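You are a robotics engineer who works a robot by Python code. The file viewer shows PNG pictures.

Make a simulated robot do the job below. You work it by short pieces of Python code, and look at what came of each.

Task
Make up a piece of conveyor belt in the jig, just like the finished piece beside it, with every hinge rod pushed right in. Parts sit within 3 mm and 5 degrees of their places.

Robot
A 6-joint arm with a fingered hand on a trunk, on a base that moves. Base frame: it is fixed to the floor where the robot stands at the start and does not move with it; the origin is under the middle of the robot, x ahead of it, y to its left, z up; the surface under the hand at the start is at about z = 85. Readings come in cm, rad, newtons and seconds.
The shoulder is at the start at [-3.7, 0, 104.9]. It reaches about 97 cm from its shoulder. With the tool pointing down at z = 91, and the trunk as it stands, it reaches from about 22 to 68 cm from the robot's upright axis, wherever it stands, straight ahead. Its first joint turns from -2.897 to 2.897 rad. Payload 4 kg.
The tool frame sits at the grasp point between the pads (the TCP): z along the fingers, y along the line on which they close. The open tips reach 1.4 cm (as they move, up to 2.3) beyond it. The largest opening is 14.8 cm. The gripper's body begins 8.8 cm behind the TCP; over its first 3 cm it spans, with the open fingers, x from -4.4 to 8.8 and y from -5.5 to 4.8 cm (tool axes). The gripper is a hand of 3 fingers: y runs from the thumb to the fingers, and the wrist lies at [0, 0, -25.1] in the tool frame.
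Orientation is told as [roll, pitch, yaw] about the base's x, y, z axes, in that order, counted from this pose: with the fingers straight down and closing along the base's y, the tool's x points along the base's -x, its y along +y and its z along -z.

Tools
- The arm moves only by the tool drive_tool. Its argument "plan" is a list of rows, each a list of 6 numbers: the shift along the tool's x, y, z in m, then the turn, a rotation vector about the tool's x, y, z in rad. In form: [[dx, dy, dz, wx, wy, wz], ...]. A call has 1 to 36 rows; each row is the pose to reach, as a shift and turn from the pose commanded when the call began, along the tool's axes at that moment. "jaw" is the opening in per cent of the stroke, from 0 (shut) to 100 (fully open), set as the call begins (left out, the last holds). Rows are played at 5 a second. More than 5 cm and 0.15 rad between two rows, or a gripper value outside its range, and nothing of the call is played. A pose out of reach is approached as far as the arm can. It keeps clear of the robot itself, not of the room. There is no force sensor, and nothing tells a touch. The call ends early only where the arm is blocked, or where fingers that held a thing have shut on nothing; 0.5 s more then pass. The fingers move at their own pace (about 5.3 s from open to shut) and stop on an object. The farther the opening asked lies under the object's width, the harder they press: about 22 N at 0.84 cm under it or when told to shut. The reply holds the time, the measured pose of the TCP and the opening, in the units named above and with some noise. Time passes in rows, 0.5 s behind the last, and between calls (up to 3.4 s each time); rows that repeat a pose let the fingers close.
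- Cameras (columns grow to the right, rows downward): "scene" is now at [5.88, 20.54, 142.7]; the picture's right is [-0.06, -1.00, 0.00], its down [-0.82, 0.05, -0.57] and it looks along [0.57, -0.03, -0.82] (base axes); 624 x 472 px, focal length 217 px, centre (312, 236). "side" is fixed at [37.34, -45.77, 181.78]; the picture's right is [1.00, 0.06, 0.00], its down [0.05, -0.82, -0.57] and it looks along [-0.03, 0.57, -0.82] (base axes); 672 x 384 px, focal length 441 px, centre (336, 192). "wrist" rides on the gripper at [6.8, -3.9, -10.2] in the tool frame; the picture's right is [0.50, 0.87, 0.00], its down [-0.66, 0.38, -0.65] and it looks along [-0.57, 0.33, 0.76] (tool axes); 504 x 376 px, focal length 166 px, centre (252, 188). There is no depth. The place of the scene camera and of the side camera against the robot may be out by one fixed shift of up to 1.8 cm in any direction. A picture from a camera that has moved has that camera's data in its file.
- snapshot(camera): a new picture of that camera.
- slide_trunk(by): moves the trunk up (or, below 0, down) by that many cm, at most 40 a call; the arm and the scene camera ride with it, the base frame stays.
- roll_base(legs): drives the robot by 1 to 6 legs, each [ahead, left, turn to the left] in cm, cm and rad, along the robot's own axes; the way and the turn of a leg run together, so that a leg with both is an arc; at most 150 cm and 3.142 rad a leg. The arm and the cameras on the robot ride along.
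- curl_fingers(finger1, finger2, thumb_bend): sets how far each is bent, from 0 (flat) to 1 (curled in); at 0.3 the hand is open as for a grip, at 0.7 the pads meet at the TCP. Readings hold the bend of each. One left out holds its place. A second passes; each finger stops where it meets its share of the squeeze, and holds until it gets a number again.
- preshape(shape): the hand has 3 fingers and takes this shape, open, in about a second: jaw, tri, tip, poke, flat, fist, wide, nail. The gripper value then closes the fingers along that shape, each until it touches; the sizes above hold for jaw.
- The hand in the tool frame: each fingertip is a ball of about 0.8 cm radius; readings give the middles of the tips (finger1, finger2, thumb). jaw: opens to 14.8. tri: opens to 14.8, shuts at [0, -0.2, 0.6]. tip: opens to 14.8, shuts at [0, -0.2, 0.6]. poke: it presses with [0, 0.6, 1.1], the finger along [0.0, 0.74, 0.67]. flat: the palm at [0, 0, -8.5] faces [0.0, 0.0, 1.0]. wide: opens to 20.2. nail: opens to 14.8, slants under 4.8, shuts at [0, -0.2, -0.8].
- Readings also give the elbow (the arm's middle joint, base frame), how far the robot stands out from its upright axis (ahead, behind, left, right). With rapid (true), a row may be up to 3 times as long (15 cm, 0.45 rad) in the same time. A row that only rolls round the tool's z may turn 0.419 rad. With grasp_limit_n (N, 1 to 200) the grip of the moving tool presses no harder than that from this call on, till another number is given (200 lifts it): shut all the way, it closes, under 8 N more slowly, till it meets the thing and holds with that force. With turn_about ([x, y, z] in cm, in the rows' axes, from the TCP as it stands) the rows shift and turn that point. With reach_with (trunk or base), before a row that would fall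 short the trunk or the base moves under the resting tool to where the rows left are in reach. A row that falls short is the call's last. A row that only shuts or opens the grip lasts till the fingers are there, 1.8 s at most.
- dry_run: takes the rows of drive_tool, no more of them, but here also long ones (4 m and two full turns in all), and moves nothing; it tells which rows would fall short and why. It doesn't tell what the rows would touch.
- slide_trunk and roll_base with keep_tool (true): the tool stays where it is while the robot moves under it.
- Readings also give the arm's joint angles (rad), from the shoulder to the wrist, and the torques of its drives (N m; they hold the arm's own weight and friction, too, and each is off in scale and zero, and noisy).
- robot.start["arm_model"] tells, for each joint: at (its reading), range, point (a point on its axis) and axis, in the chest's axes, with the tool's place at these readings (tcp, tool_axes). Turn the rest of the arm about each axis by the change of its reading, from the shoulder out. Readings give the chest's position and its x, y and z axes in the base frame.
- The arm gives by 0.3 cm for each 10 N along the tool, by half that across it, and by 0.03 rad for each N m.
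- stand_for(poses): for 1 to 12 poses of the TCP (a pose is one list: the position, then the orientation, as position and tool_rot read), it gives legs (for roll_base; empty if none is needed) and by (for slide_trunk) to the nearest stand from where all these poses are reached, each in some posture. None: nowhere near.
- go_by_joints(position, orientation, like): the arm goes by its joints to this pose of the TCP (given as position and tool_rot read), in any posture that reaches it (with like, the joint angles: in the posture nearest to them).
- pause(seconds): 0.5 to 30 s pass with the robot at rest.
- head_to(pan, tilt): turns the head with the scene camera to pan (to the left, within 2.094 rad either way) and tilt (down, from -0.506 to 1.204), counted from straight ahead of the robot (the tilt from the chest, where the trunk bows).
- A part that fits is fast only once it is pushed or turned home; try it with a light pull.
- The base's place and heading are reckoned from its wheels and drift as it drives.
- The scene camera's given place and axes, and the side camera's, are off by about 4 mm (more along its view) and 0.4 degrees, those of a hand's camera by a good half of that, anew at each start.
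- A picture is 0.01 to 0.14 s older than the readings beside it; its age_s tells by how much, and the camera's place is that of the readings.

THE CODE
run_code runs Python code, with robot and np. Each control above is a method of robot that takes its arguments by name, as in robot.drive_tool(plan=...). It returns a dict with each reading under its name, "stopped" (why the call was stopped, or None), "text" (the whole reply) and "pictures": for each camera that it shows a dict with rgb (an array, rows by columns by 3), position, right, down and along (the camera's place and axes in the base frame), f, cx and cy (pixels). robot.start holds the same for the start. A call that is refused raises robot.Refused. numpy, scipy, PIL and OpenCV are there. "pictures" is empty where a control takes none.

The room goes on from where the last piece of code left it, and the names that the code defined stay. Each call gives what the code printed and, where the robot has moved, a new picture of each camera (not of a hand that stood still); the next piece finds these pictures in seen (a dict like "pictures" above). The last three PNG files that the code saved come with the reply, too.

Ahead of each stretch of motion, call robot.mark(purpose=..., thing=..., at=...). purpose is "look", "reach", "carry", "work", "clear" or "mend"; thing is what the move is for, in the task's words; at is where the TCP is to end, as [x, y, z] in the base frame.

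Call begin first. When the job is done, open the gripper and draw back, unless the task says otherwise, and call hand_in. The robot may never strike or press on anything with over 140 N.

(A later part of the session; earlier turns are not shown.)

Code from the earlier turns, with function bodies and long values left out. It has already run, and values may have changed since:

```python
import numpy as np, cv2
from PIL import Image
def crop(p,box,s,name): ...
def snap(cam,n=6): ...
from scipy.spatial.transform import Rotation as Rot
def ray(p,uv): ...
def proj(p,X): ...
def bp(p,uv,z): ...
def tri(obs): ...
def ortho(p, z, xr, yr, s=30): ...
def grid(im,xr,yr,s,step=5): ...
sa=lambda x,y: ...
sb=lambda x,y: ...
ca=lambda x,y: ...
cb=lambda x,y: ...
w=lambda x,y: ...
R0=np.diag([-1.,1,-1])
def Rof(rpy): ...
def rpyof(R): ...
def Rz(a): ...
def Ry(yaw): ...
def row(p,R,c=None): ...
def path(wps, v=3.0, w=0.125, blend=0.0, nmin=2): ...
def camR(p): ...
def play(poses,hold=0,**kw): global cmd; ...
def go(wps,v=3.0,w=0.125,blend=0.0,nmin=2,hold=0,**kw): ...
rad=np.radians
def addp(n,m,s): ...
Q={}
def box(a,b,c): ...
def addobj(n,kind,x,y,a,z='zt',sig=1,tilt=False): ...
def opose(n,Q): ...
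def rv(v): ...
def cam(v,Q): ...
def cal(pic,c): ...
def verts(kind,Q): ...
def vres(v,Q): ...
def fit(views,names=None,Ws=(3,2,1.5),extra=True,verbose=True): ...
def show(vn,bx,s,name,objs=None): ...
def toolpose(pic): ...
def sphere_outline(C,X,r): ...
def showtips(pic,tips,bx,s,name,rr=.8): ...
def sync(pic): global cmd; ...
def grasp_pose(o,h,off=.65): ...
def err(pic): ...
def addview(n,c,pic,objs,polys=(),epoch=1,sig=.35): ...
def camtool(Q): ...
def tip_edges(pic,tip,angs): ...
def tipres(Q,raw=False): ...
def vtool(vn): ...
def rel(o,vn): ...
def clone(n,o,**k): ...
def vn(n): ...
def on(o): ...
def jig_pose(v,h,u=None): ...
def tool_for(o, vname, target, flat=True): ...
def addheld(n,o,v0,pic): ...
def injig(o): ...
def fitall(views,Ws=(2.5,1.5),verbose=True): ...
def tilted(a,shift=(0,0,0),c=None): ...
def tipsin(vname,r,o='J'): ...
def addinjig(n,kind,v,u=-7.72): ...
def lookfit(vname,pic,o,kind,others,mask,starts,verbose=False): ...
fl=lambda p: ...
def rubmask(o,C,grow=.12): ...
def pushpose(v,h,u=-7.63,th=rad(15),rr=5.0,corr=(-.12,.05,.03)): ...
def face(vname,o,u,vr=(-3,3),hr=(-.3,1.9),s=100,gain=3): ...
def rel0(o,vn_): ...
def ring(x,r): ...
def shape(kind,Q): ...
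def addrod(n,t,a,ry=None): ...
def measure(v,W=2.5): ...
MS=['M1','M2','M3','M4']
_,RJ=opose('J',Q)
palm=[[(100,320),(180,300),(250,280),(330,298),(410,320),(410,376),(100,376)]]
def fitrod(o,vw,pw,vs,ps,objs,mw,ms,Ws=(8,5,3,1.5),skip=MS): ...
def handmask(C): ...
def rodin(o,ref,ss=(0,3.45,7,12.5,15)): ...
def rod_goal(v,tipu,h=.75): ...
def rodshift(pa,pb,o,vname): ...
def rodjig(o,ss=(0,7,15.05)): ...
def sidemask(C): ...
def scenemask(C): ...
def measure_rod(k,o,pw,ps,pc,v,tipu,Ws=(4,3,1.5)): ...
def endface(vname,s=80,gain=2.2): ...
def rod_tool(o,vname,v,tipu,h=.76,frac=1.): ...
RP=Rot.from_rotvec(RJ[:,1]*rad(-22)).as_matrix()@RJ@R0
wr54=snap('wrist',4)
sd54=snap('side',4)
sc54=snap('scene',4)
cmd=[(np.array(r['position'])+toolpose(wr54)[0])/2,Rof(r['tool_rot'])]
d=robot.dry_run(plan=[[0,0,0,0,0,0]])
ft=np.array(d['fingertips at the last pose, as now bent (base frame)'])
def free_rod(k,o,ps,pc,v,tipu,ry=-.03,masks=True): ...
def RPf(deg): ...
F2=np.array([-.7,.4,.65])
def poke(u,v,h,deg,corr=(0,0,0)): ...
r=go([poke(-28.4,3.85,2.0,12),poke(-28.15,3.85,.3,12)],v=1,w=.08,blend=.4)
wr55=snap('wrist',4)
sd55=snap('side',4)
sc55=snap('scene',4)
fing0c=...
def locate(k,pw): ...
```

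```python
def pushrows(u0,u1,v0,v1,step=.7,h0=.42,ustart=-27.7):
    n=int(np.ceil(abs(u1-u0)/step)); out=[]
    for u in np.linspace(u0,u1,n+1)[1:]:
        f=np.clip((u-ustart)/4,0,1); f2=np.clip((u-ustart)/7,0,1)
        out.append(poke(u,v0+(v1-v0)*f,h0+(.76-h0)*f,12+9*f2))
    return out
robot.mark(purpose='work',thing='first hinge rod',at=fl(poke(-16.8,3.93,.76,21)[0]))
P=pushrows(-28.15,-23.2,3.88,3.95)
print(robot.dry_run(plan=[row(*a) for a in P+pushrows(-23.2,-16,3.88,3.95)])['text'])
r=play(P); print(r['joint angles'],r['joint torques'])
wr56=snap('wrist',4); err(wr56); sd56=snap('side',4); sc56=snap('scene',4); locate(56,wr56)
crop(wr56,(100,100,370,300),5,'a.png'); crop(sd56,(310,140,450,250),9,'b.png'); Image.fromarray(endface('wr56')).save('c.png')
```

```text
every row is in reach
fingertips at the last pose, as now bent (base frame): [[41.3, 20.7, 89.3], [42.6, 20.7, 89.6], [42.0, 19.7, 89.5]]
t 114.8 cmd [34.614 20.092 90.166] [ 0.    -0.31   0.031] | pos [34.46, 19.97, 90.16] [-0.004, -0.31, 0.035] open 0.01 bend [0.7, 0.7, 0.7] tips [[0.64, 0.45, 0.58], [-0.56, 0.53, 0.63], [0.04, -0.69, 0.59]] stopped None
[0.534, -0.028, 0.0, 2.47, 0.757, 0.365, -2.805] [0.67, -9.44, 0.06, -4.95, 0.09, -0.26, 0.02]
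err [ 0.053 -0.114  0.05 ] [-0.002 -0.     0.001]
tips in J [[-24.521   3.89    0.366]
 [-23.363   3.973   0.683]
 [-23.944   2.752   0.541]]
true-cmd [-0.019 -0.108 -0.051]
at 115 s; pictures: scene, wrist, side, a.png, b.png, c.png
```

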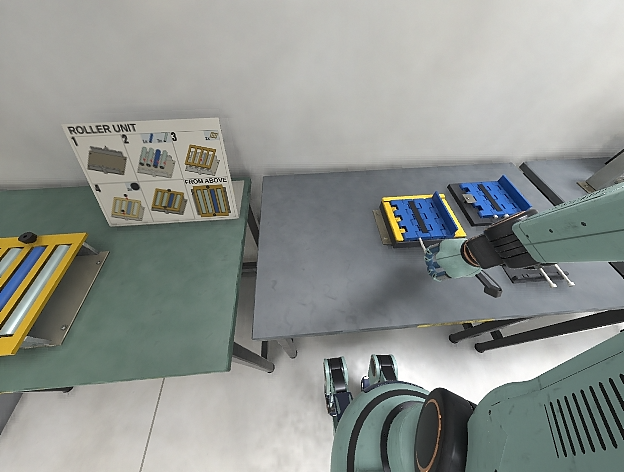

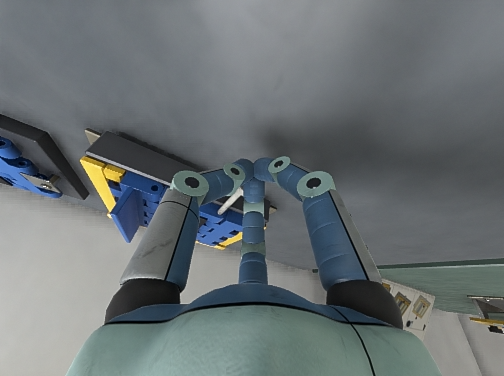

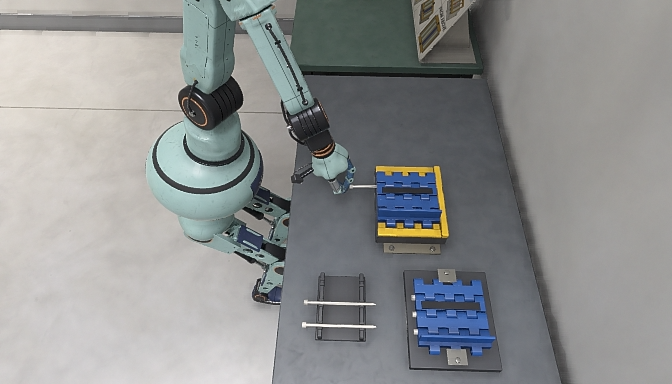

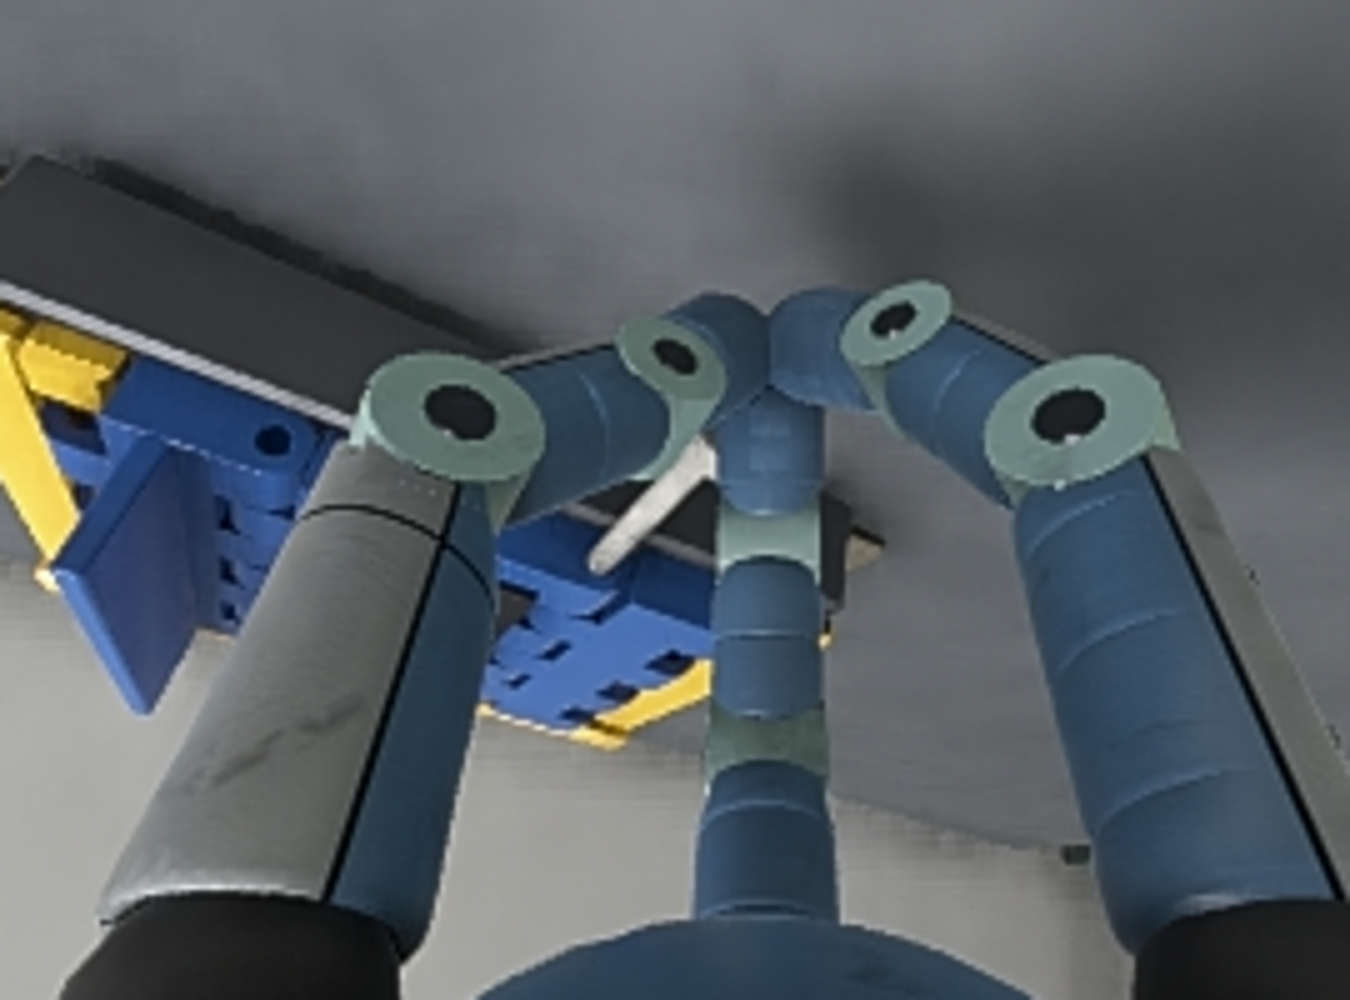

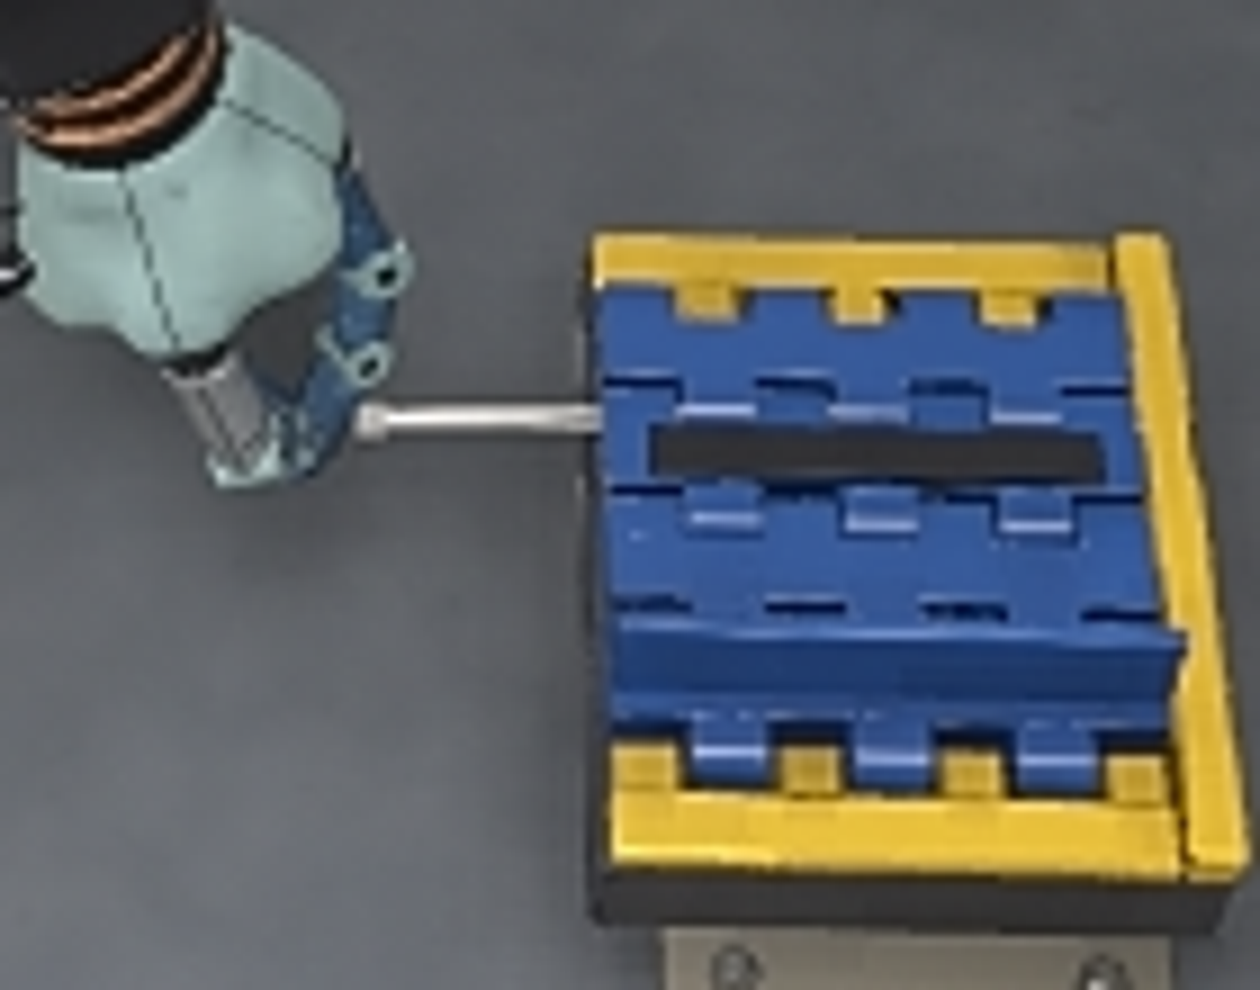

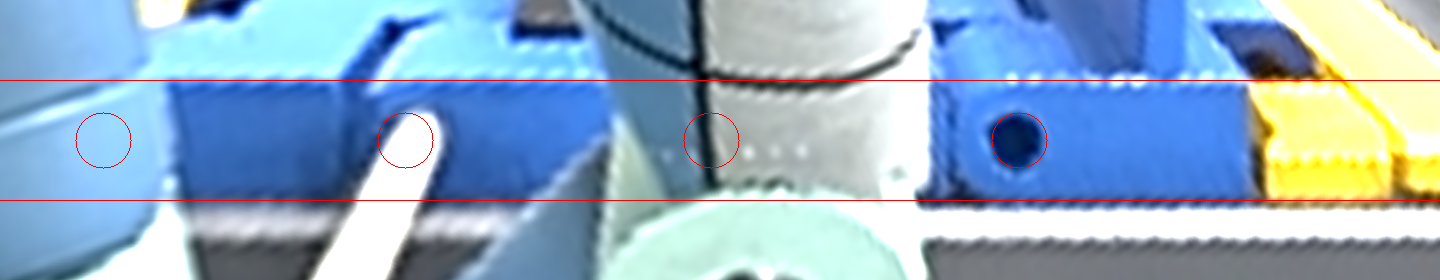

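```python
def pushed_rod(k,o,pw,ps,v,tipu,ry=-.02,a=0.):
    t=rod_goal(v,tipu)[0]; L=-15.2-(tipu-15); t[2]+=ry*L; t[1]-=a*L; addrod(o,t,Q['Ja']+a,ry)
    addview(f'wr{k}','w',pw,[o]+MS+['J'],[[(170,178),(184,169),(204,171),(226,161),(244,156),(262,155),(288,154),(312,168),(335,180),(402,320),(320,300),(296,205),(268,195),(270,290),(241,290),(243,184),(238,186),(231,196),(203,206),(200,240),(186,300),(100,320),(130,250)]]+palm+rubmask('M2',cal(pw,'w'),.25))
    addview(f'sd{k}','s',ps,[o],[])
    fit([f'wr{k}',f'sd{k}'],vn(f'wr{k}')+on(o),Ws=(3,2,1.5),extra=False); rodjig(o,(-.82,0,L))
pushed_rod(56,'H1',wr56,sd56,3.8,-6.6,a=.02)
show('wr56',(190,150,280,240),10,'a.png'); show('sd56',(335,165,400,205),14,'b.png'); show('sc55' if False else 'sd56',(335,165,400,205),14,'b.png')
Cc=cal(sc56,'c'); t,R=opose('H1',Q); print(proj(Cc,[t+R[:,0]*s for s in (3,6.4)])); crop(sc56,(405,225,450,270),20,'c.png')
```

```text
wr56 [('M1', 22, 0.35), ('M2', 1, 0.19), ('M4', 55, 0.42), ('J', 64, 0.4), ('H1', 20, 0.93)]
sd56 [('H1', 38, 0.28)]
H1x=37.285(0.057)  H1y=20.751(0.138)  H1a=0.020(0.031)  H1z=88.842(0.210)  H1rx=-0.0000(0.0000)  H1ry=-0.084(0.052)
H1 in jig [array([-22.19,   4.13,  -0.23]), array([-21.38,   4.12,  -0.16]), array([-15.  ,   4.06,   0.38])] dir [ 0.996 -0.011  0.084]
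[[422.023 248.816]
 [418.304 238.464]]
at 115 s; pictures: a.png, b.png, c.png
```

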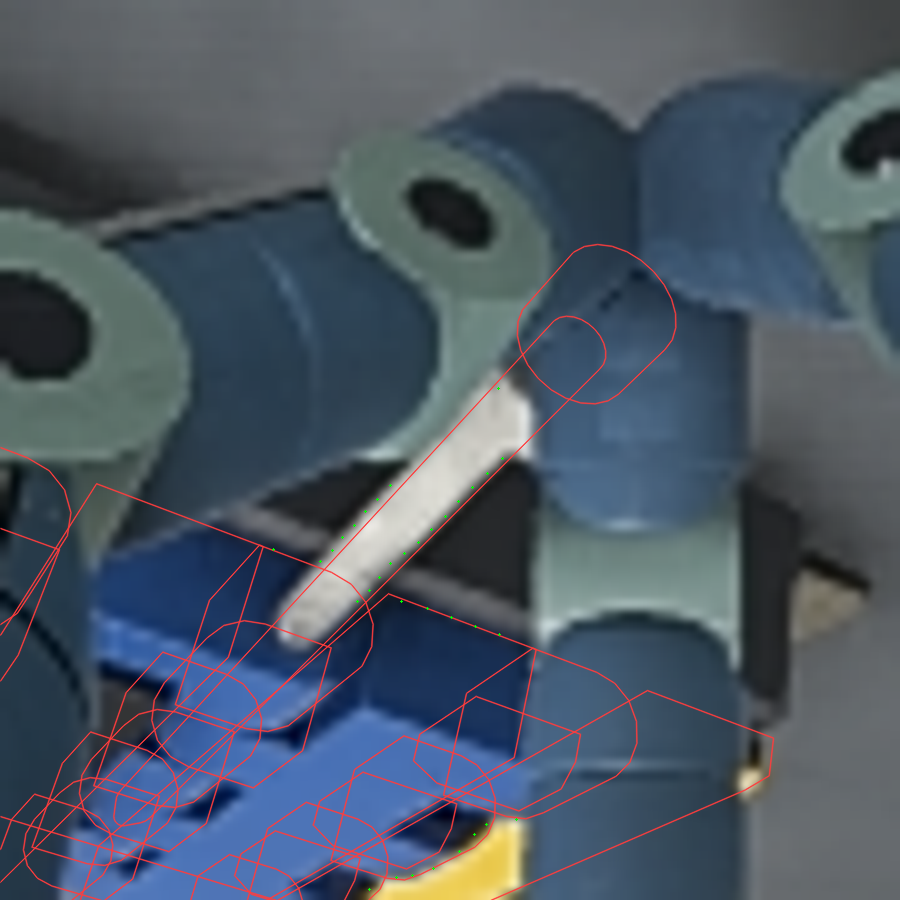

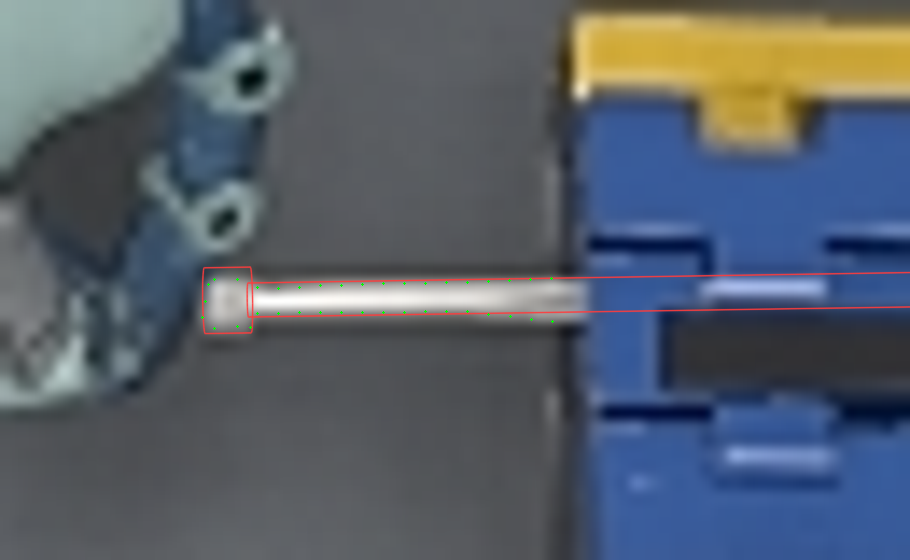

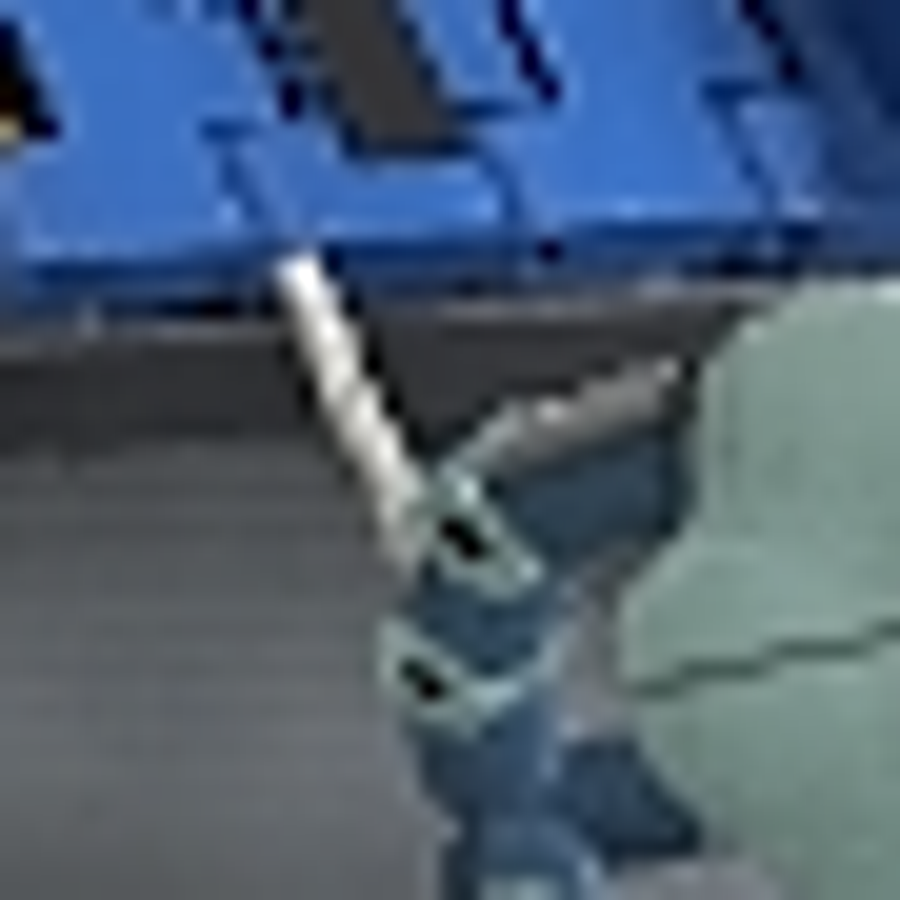

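```python
def pushed_rod(k,o,pw,ps,pc,v,tipu,ry=-.02,a=0.):
    t=rod_goal(v,tipu)[0]; L=-15.2-(tipu-15); t[2]+=ry*L; t[1]-=a*L; addrod(o,t,Q['Ja']+a,ry)
    C=cal(pc,'c')
    m=[cv2.convexHull(proj(C,np.r_[box((-1.5,1.5),(-1.5,1.3),(1.2,)),box((-3.9,4.5),(-5,2.9),(-4,-30))]@cmd[1].T+cmd[0]).astype(np.float32))[:,0]]
    addview(f'sd{k}','s',ps,[o],[]); addview(f'sc{k}','c',pc,[o]+MS+['J'],m)
    fit([f'sc{k}',f'sd{k}'],vn(f'sc{k}')+on(o),Ws=(3,2,1.5),extra=False); rodjig(o,(-.82,0,L))
pushed_rod(56,'H1',wr56,sd56,sc56,3.75,-6.35,a=.025,ry=-.01)
show('sc56',(405,225,450,270),16,'a.png',['H1']); show('wr56',(190,150,280,240),10,'b.png',['H1'])
```

```text
sc56 [('M1', 16, 0.47), ('M2', 4, 0.14), ('M3', 6, 0.36), ('M4', 27, 0.35), ('J', 66, 0.2), ('H1', 16, 0.35)]
sd56 [('H1', 38, 0.28)]
H1x=37.247(0.063)  H1y=20.301(0.075)  H1a=0.044(0.017)  H1z=89.436(0.104)  H1rx=-0.0000(0.0000)  H1ry=-0.056(0.024)
H1 in jig [array([-22.25,   3.67,   0.39]), array([-21.43,   3.68,   0.44]), array([-15.29,   3.76,   0.78])] dir [0.998 0.013 0.056]
at 115 s; pictures: a.png, b.png
```

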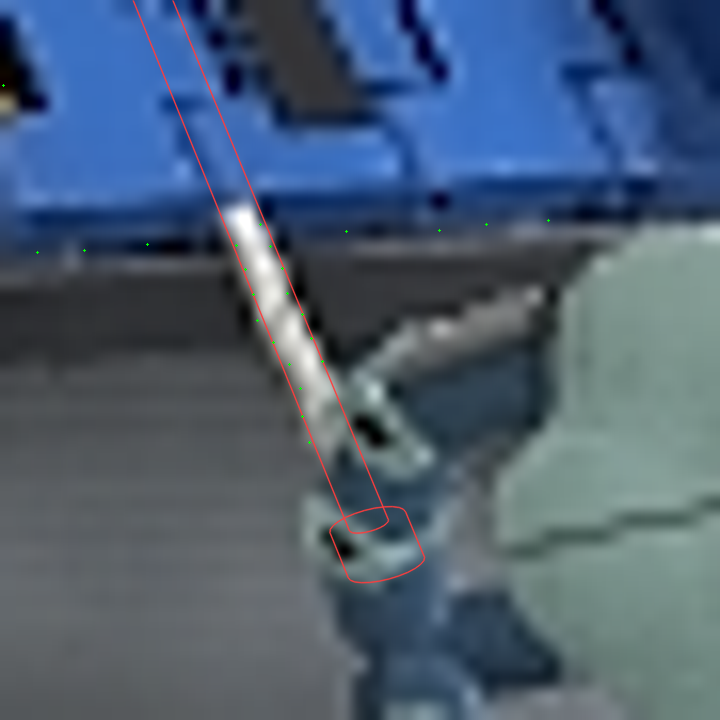

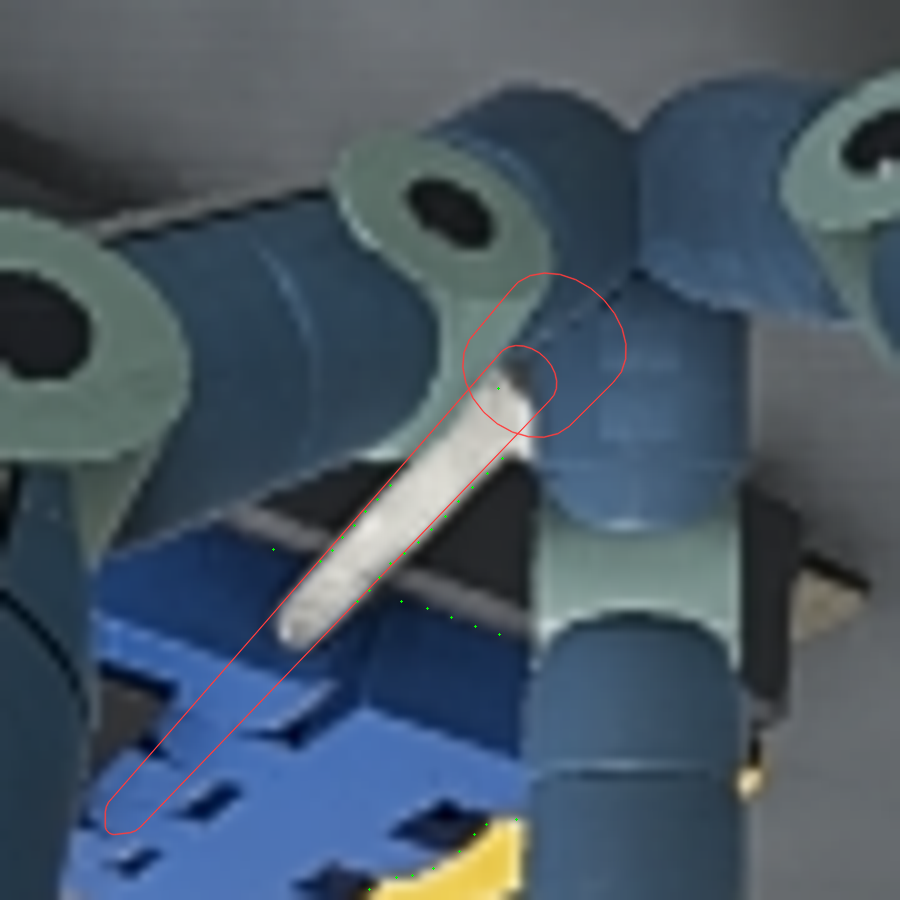

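```python
P=[poke(u,v,.8,d) for u,v,d in zip((-22.6,-21.9,-21.1,-20.3,-19.5,-18.7,-18.0),(4.05,4.15,4.2,4.2,4.2,4.2,4.2),(18.5,19.3,20,21,21,21,21))]
r=play(P); print(r['joint angles'],r['joint torques'])
wr57=snap('wrist',4); err(wr57); sd57=snap('side',4); sc57=snap('scene',4); locate(57,wr57)
def sideortho(ps,h=.75,s=50):
    C=cal(ps,'s'); t,R=opose('J',Q); us=-22+(np.arange(25*s)+.5)/s; vs=11-(np.arange(22*s)+.5)/s
    U,V=np.meshgrid(us,vs); uv=proj(C,np.stack([U,V,np.full_like(U,h)],-1)@R.T+t).astype(np.float32)-.5
    im=np.clip(cv2.remap(np.float32(C['rgb']),uv[...,0],uv[...,1],cv2.INTER_CUBIC)*1.15,0,255).astype(np.uint8)
    for v in (3.88,.05,-3.78): cv2.rectangle(im,(int((22-16.03)*s),int((11-v-.6)*s)),(int((22-15.21)*s),int((11-v+.6)*s)),(255,0,0),1)
    return im
crop(wr57,(60,100,370,300),4,'a.png'); Image.fromarray(sideortho(sd57)).save('b.png'); Image.fromarray(endface('wr57')).save('c.png')
```

```text
t 116.4 cmd [39.783 20.503 90.157] [ 0.    -0.367  0.031] | pos [39.84, 20.45, 90.38] [-0.001, -0.364, 0.033] open 0.01 bend [0.7, 0.7, 0.7] tips [[0.64, 0.45, 0.58], [-0.56, 0.53, 0.63], [0.04, -0.69, 0.59]] stopped None
[0.459, 0.044, 0.0, 2.374, 0.822, 0.333, -2.793] [1.29, -11.09, 0.33, -4.54, 0.25, -0.2, -0.08]
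err [ 0.034 -0.105  0.028] [0.    0.001 0.   ]
tips in J [[-19.209   4.251   0.404]
 [-18.071   4.333   0.786]
 [-18.643   3.112   0.609]]
true-cmd [0.068 0.004 0.018]
at 116 s; pictures: scene, wrist, side, a.png, b.png, c.png
```

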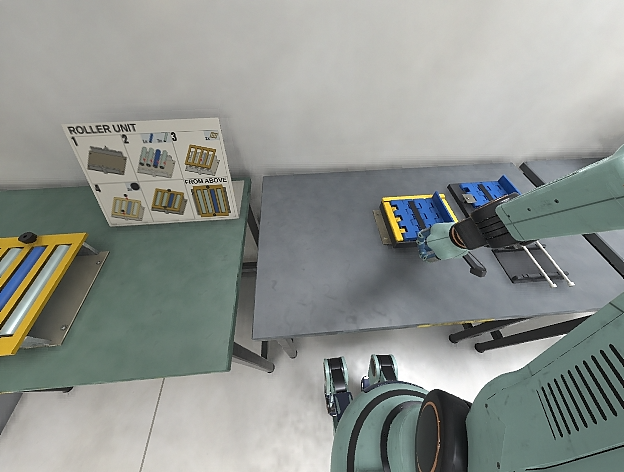

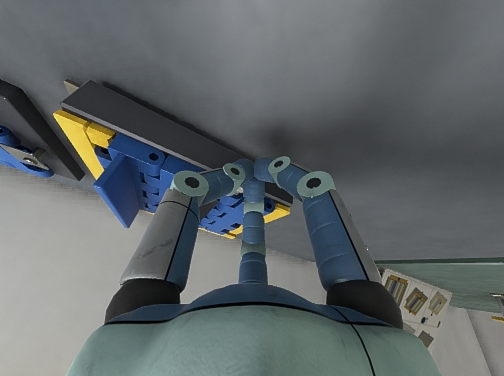

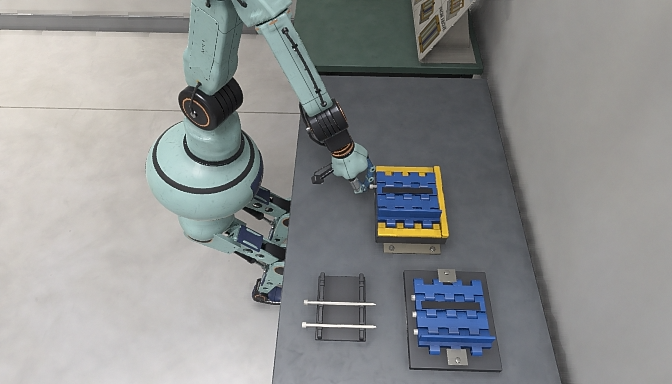

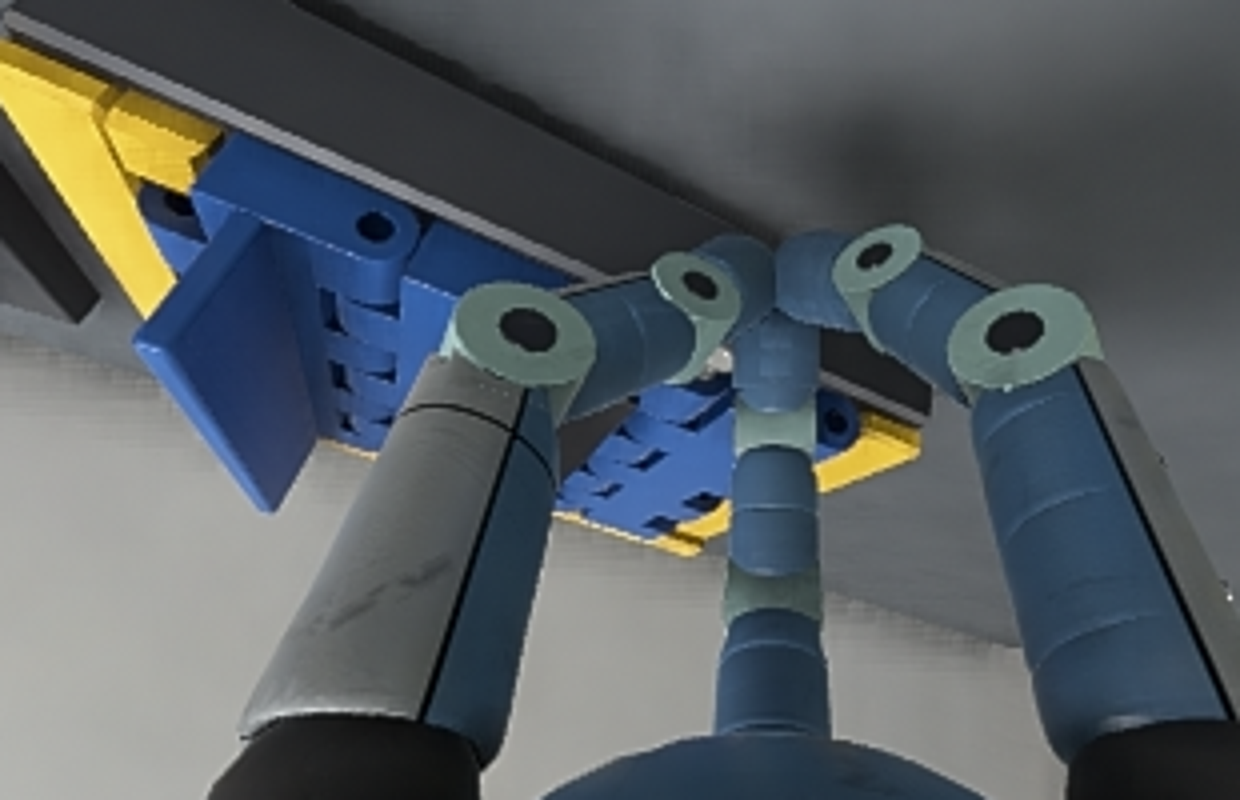

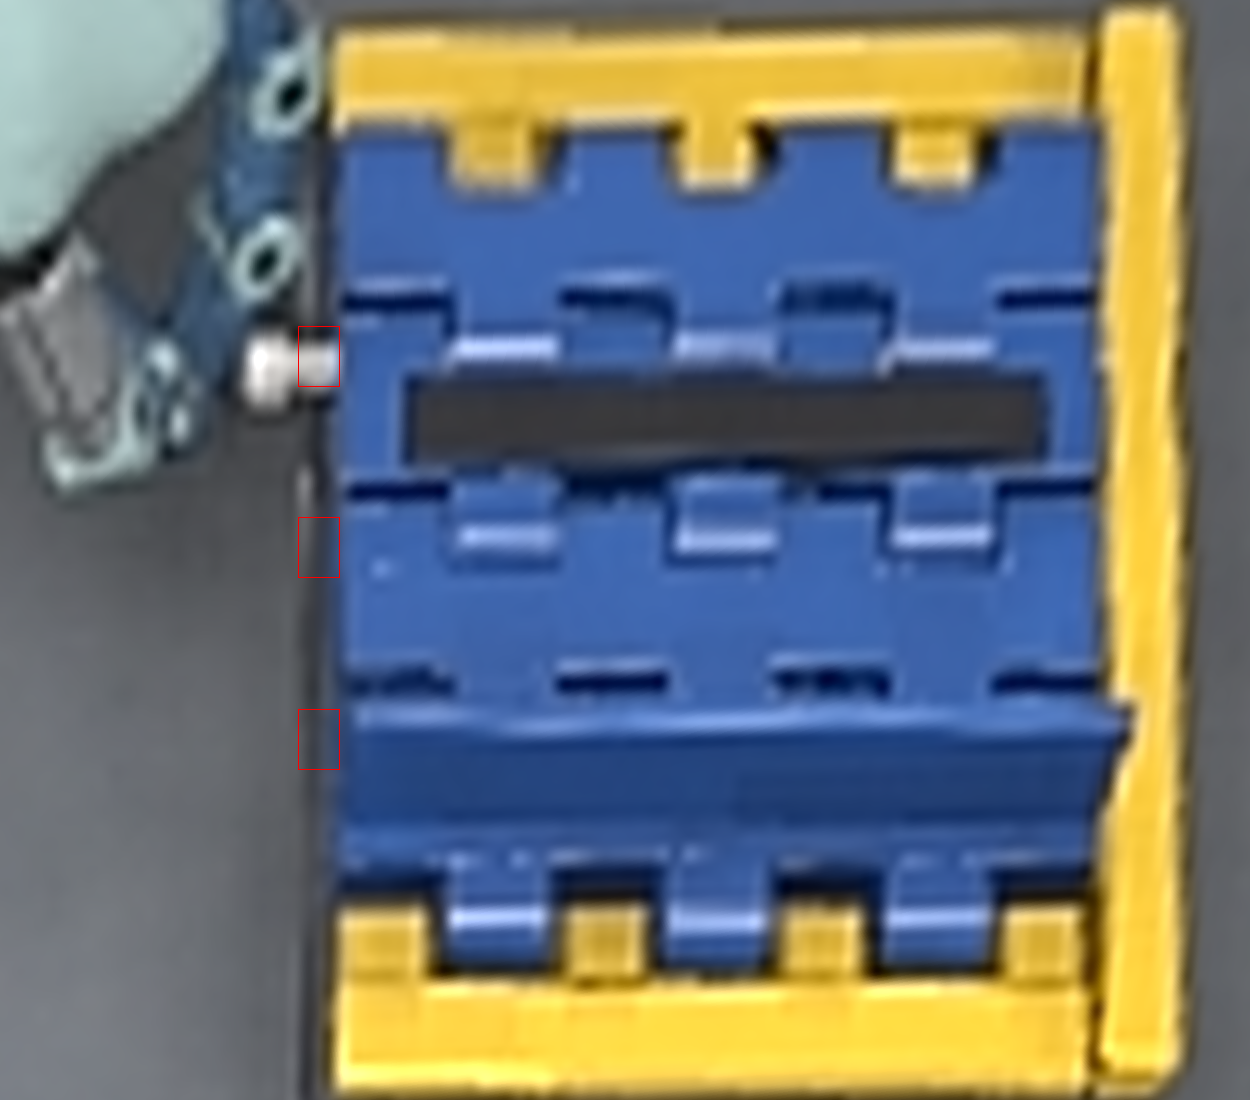

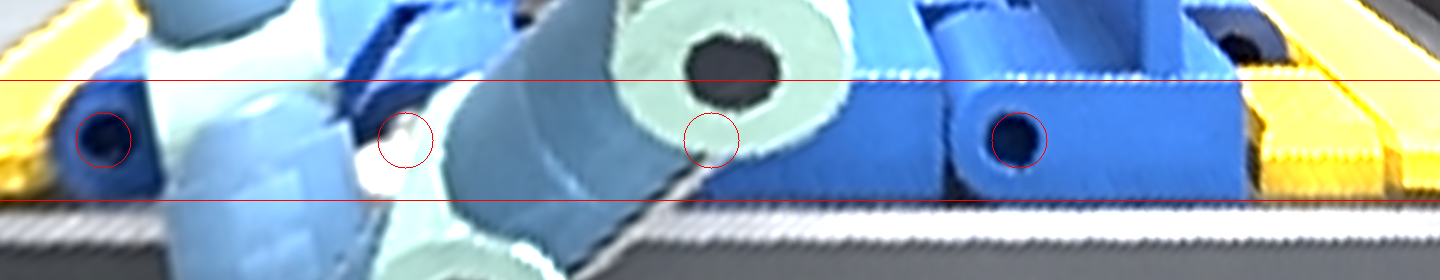

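```python
P=[poke(u,v,.76,21) for u,v in zip((-17.85,-17.55,-17.25,-16.95,-16.7),(3.95,3.85,3.85,3.85,3.85))]
r=play(P); print(r['joint angles'],r['joint torques'])
wr58=snap('wrist',4); err(wr58); sd58=snap('side',4); sc58=snap('scene',4); locate(58,wr58)
crop(wr58,(60,100,370,300),4,'a.png'); Image.fromarray(sideortho(sd58)).save('b.png'); Image.fromarray(endface('wr58')).save('c.png')
```

```text
t 117.9 cmd [41.093 20.194 90.117] [ 0.    -0.367  0.031] | pos [40.99, 20.08, 90.17] [0.001, -0.369, 0.033] open 0.01 bend [0.69, 0.7, 0.7] tips [[0.82, 0.38, 0.66], [-0.51, 0.54, 0.64], [0.04, -0.69, 0.59]] stopped None
[0.452, 0.072, 0.0, 2.335, 0.798, 0.337, -2.761] [0.81, -12.27, 0.44, -7.0, 0.42, -0.78, 0.05]
err [-0.065 -0.059 -0.021] [0.001 0.    0.002]
tips in J [[-18.149   3.827   0.193]
 [-16.915   3.989   0.689]
 [-17.443   2.758   0.537]]
true-cmd [-0.033 -0.004 -0.013]
at 118 s; pictures: scene, wrist, side, a.png, b.png, c.png
```

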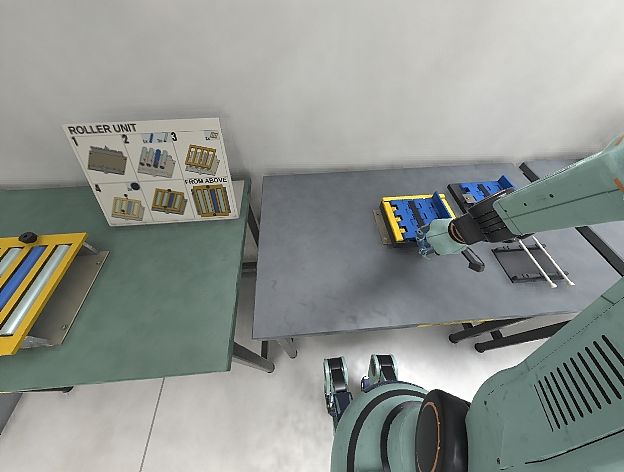

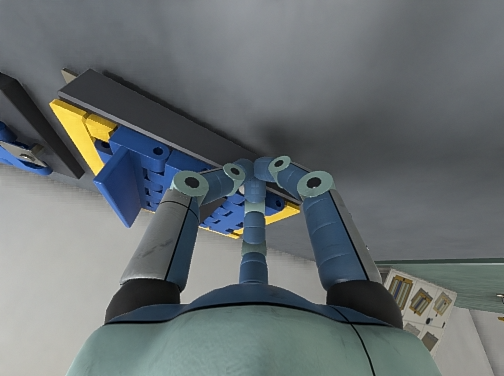

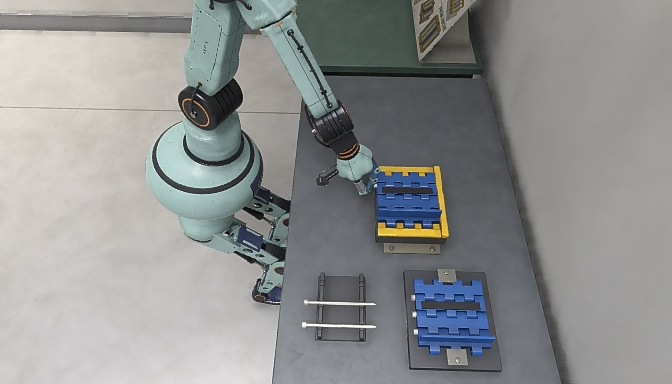

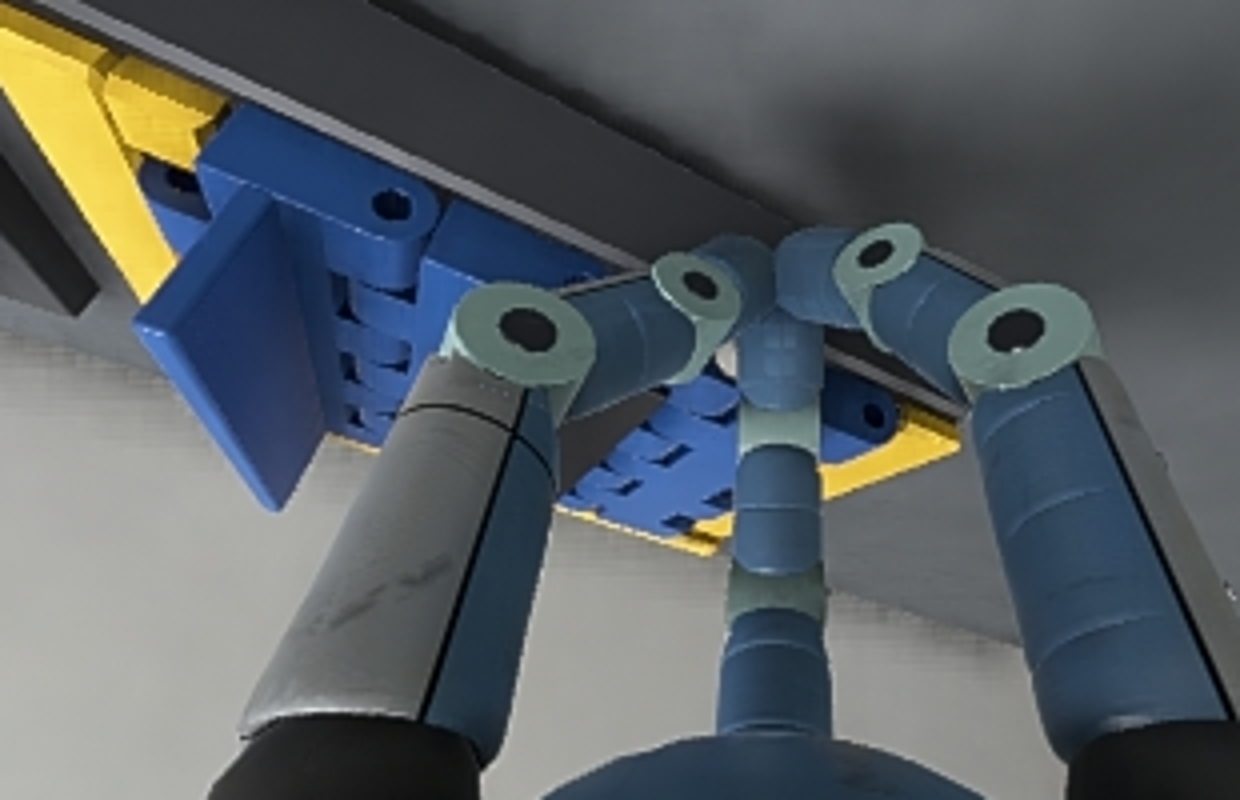

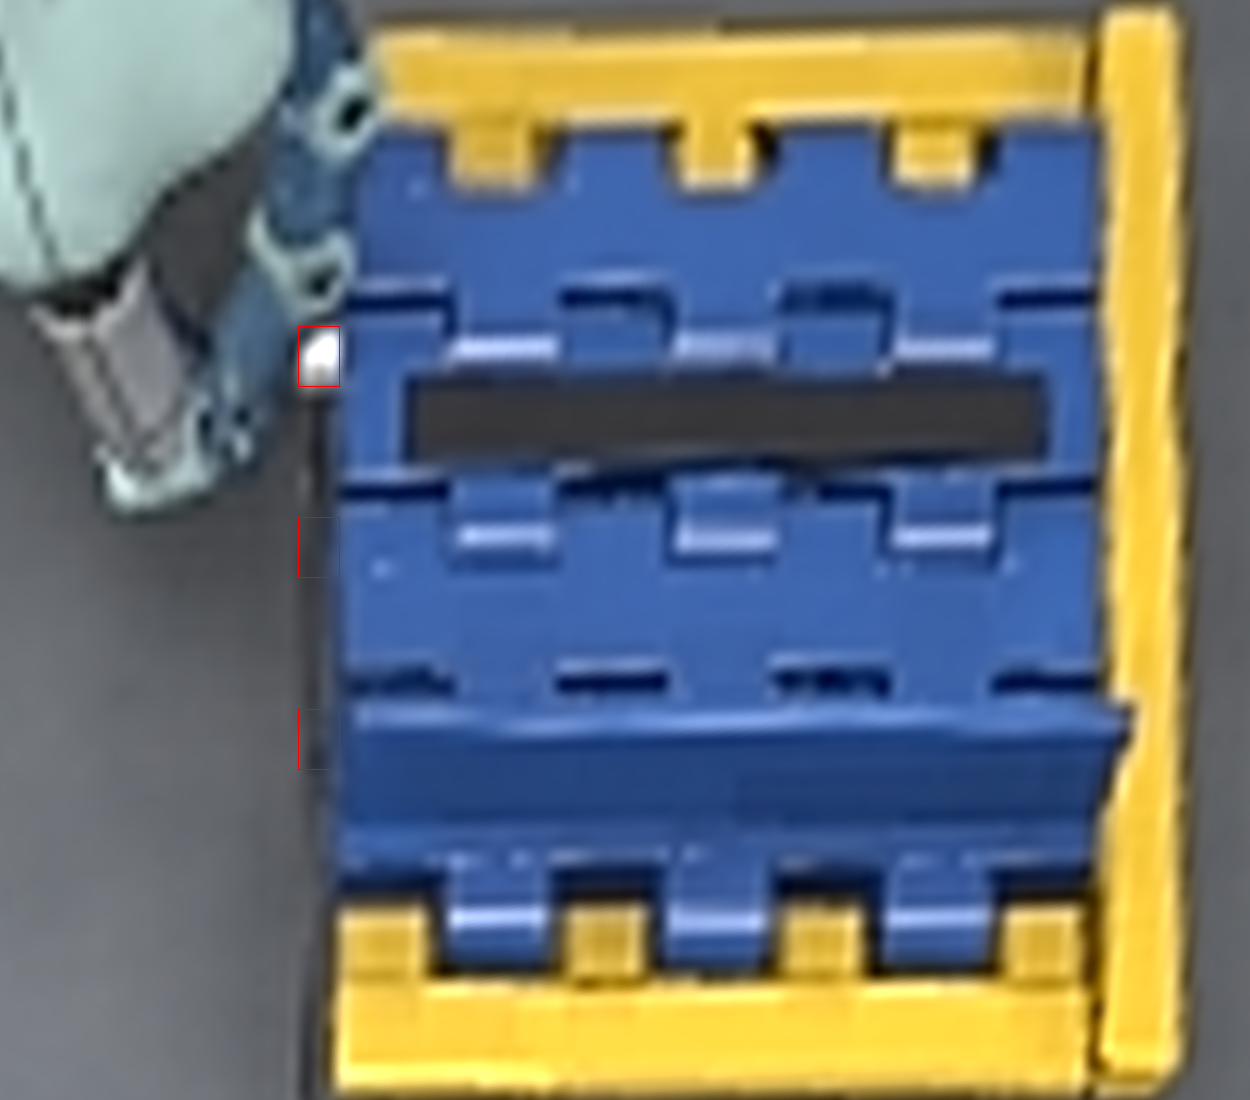

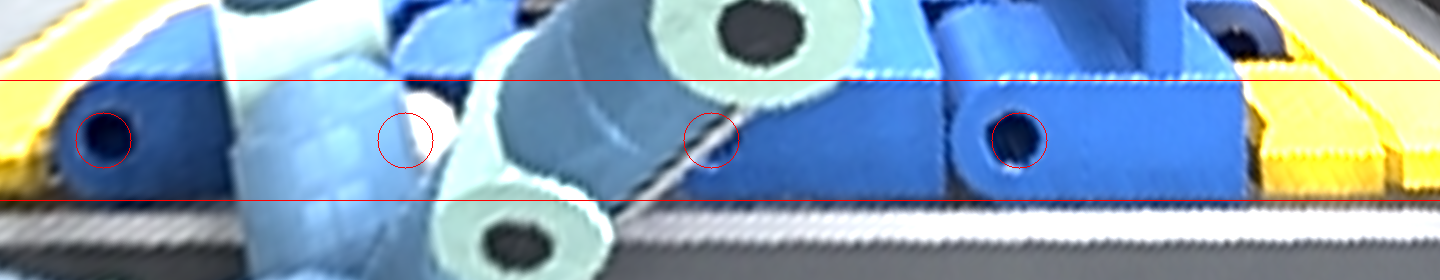

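```python
print(F2)
sd=snap('side',4); wr=snap('wrist',4); sc=snap('scene',4)
from PIL import Image
Image.fromarray(sideortho(sd)).save('a.png')
Image.fromarray(np.uint8(wr['rgb'])).resize((1008,752)).save('b.png')
Image.fromarray(np.uint8(sc['rgb'])).resize((1248,944)).save('c.png')
```

```text
[-0.7   0.4   0.65]
at 119 s; pictures: a.png, b.png, c.png
```

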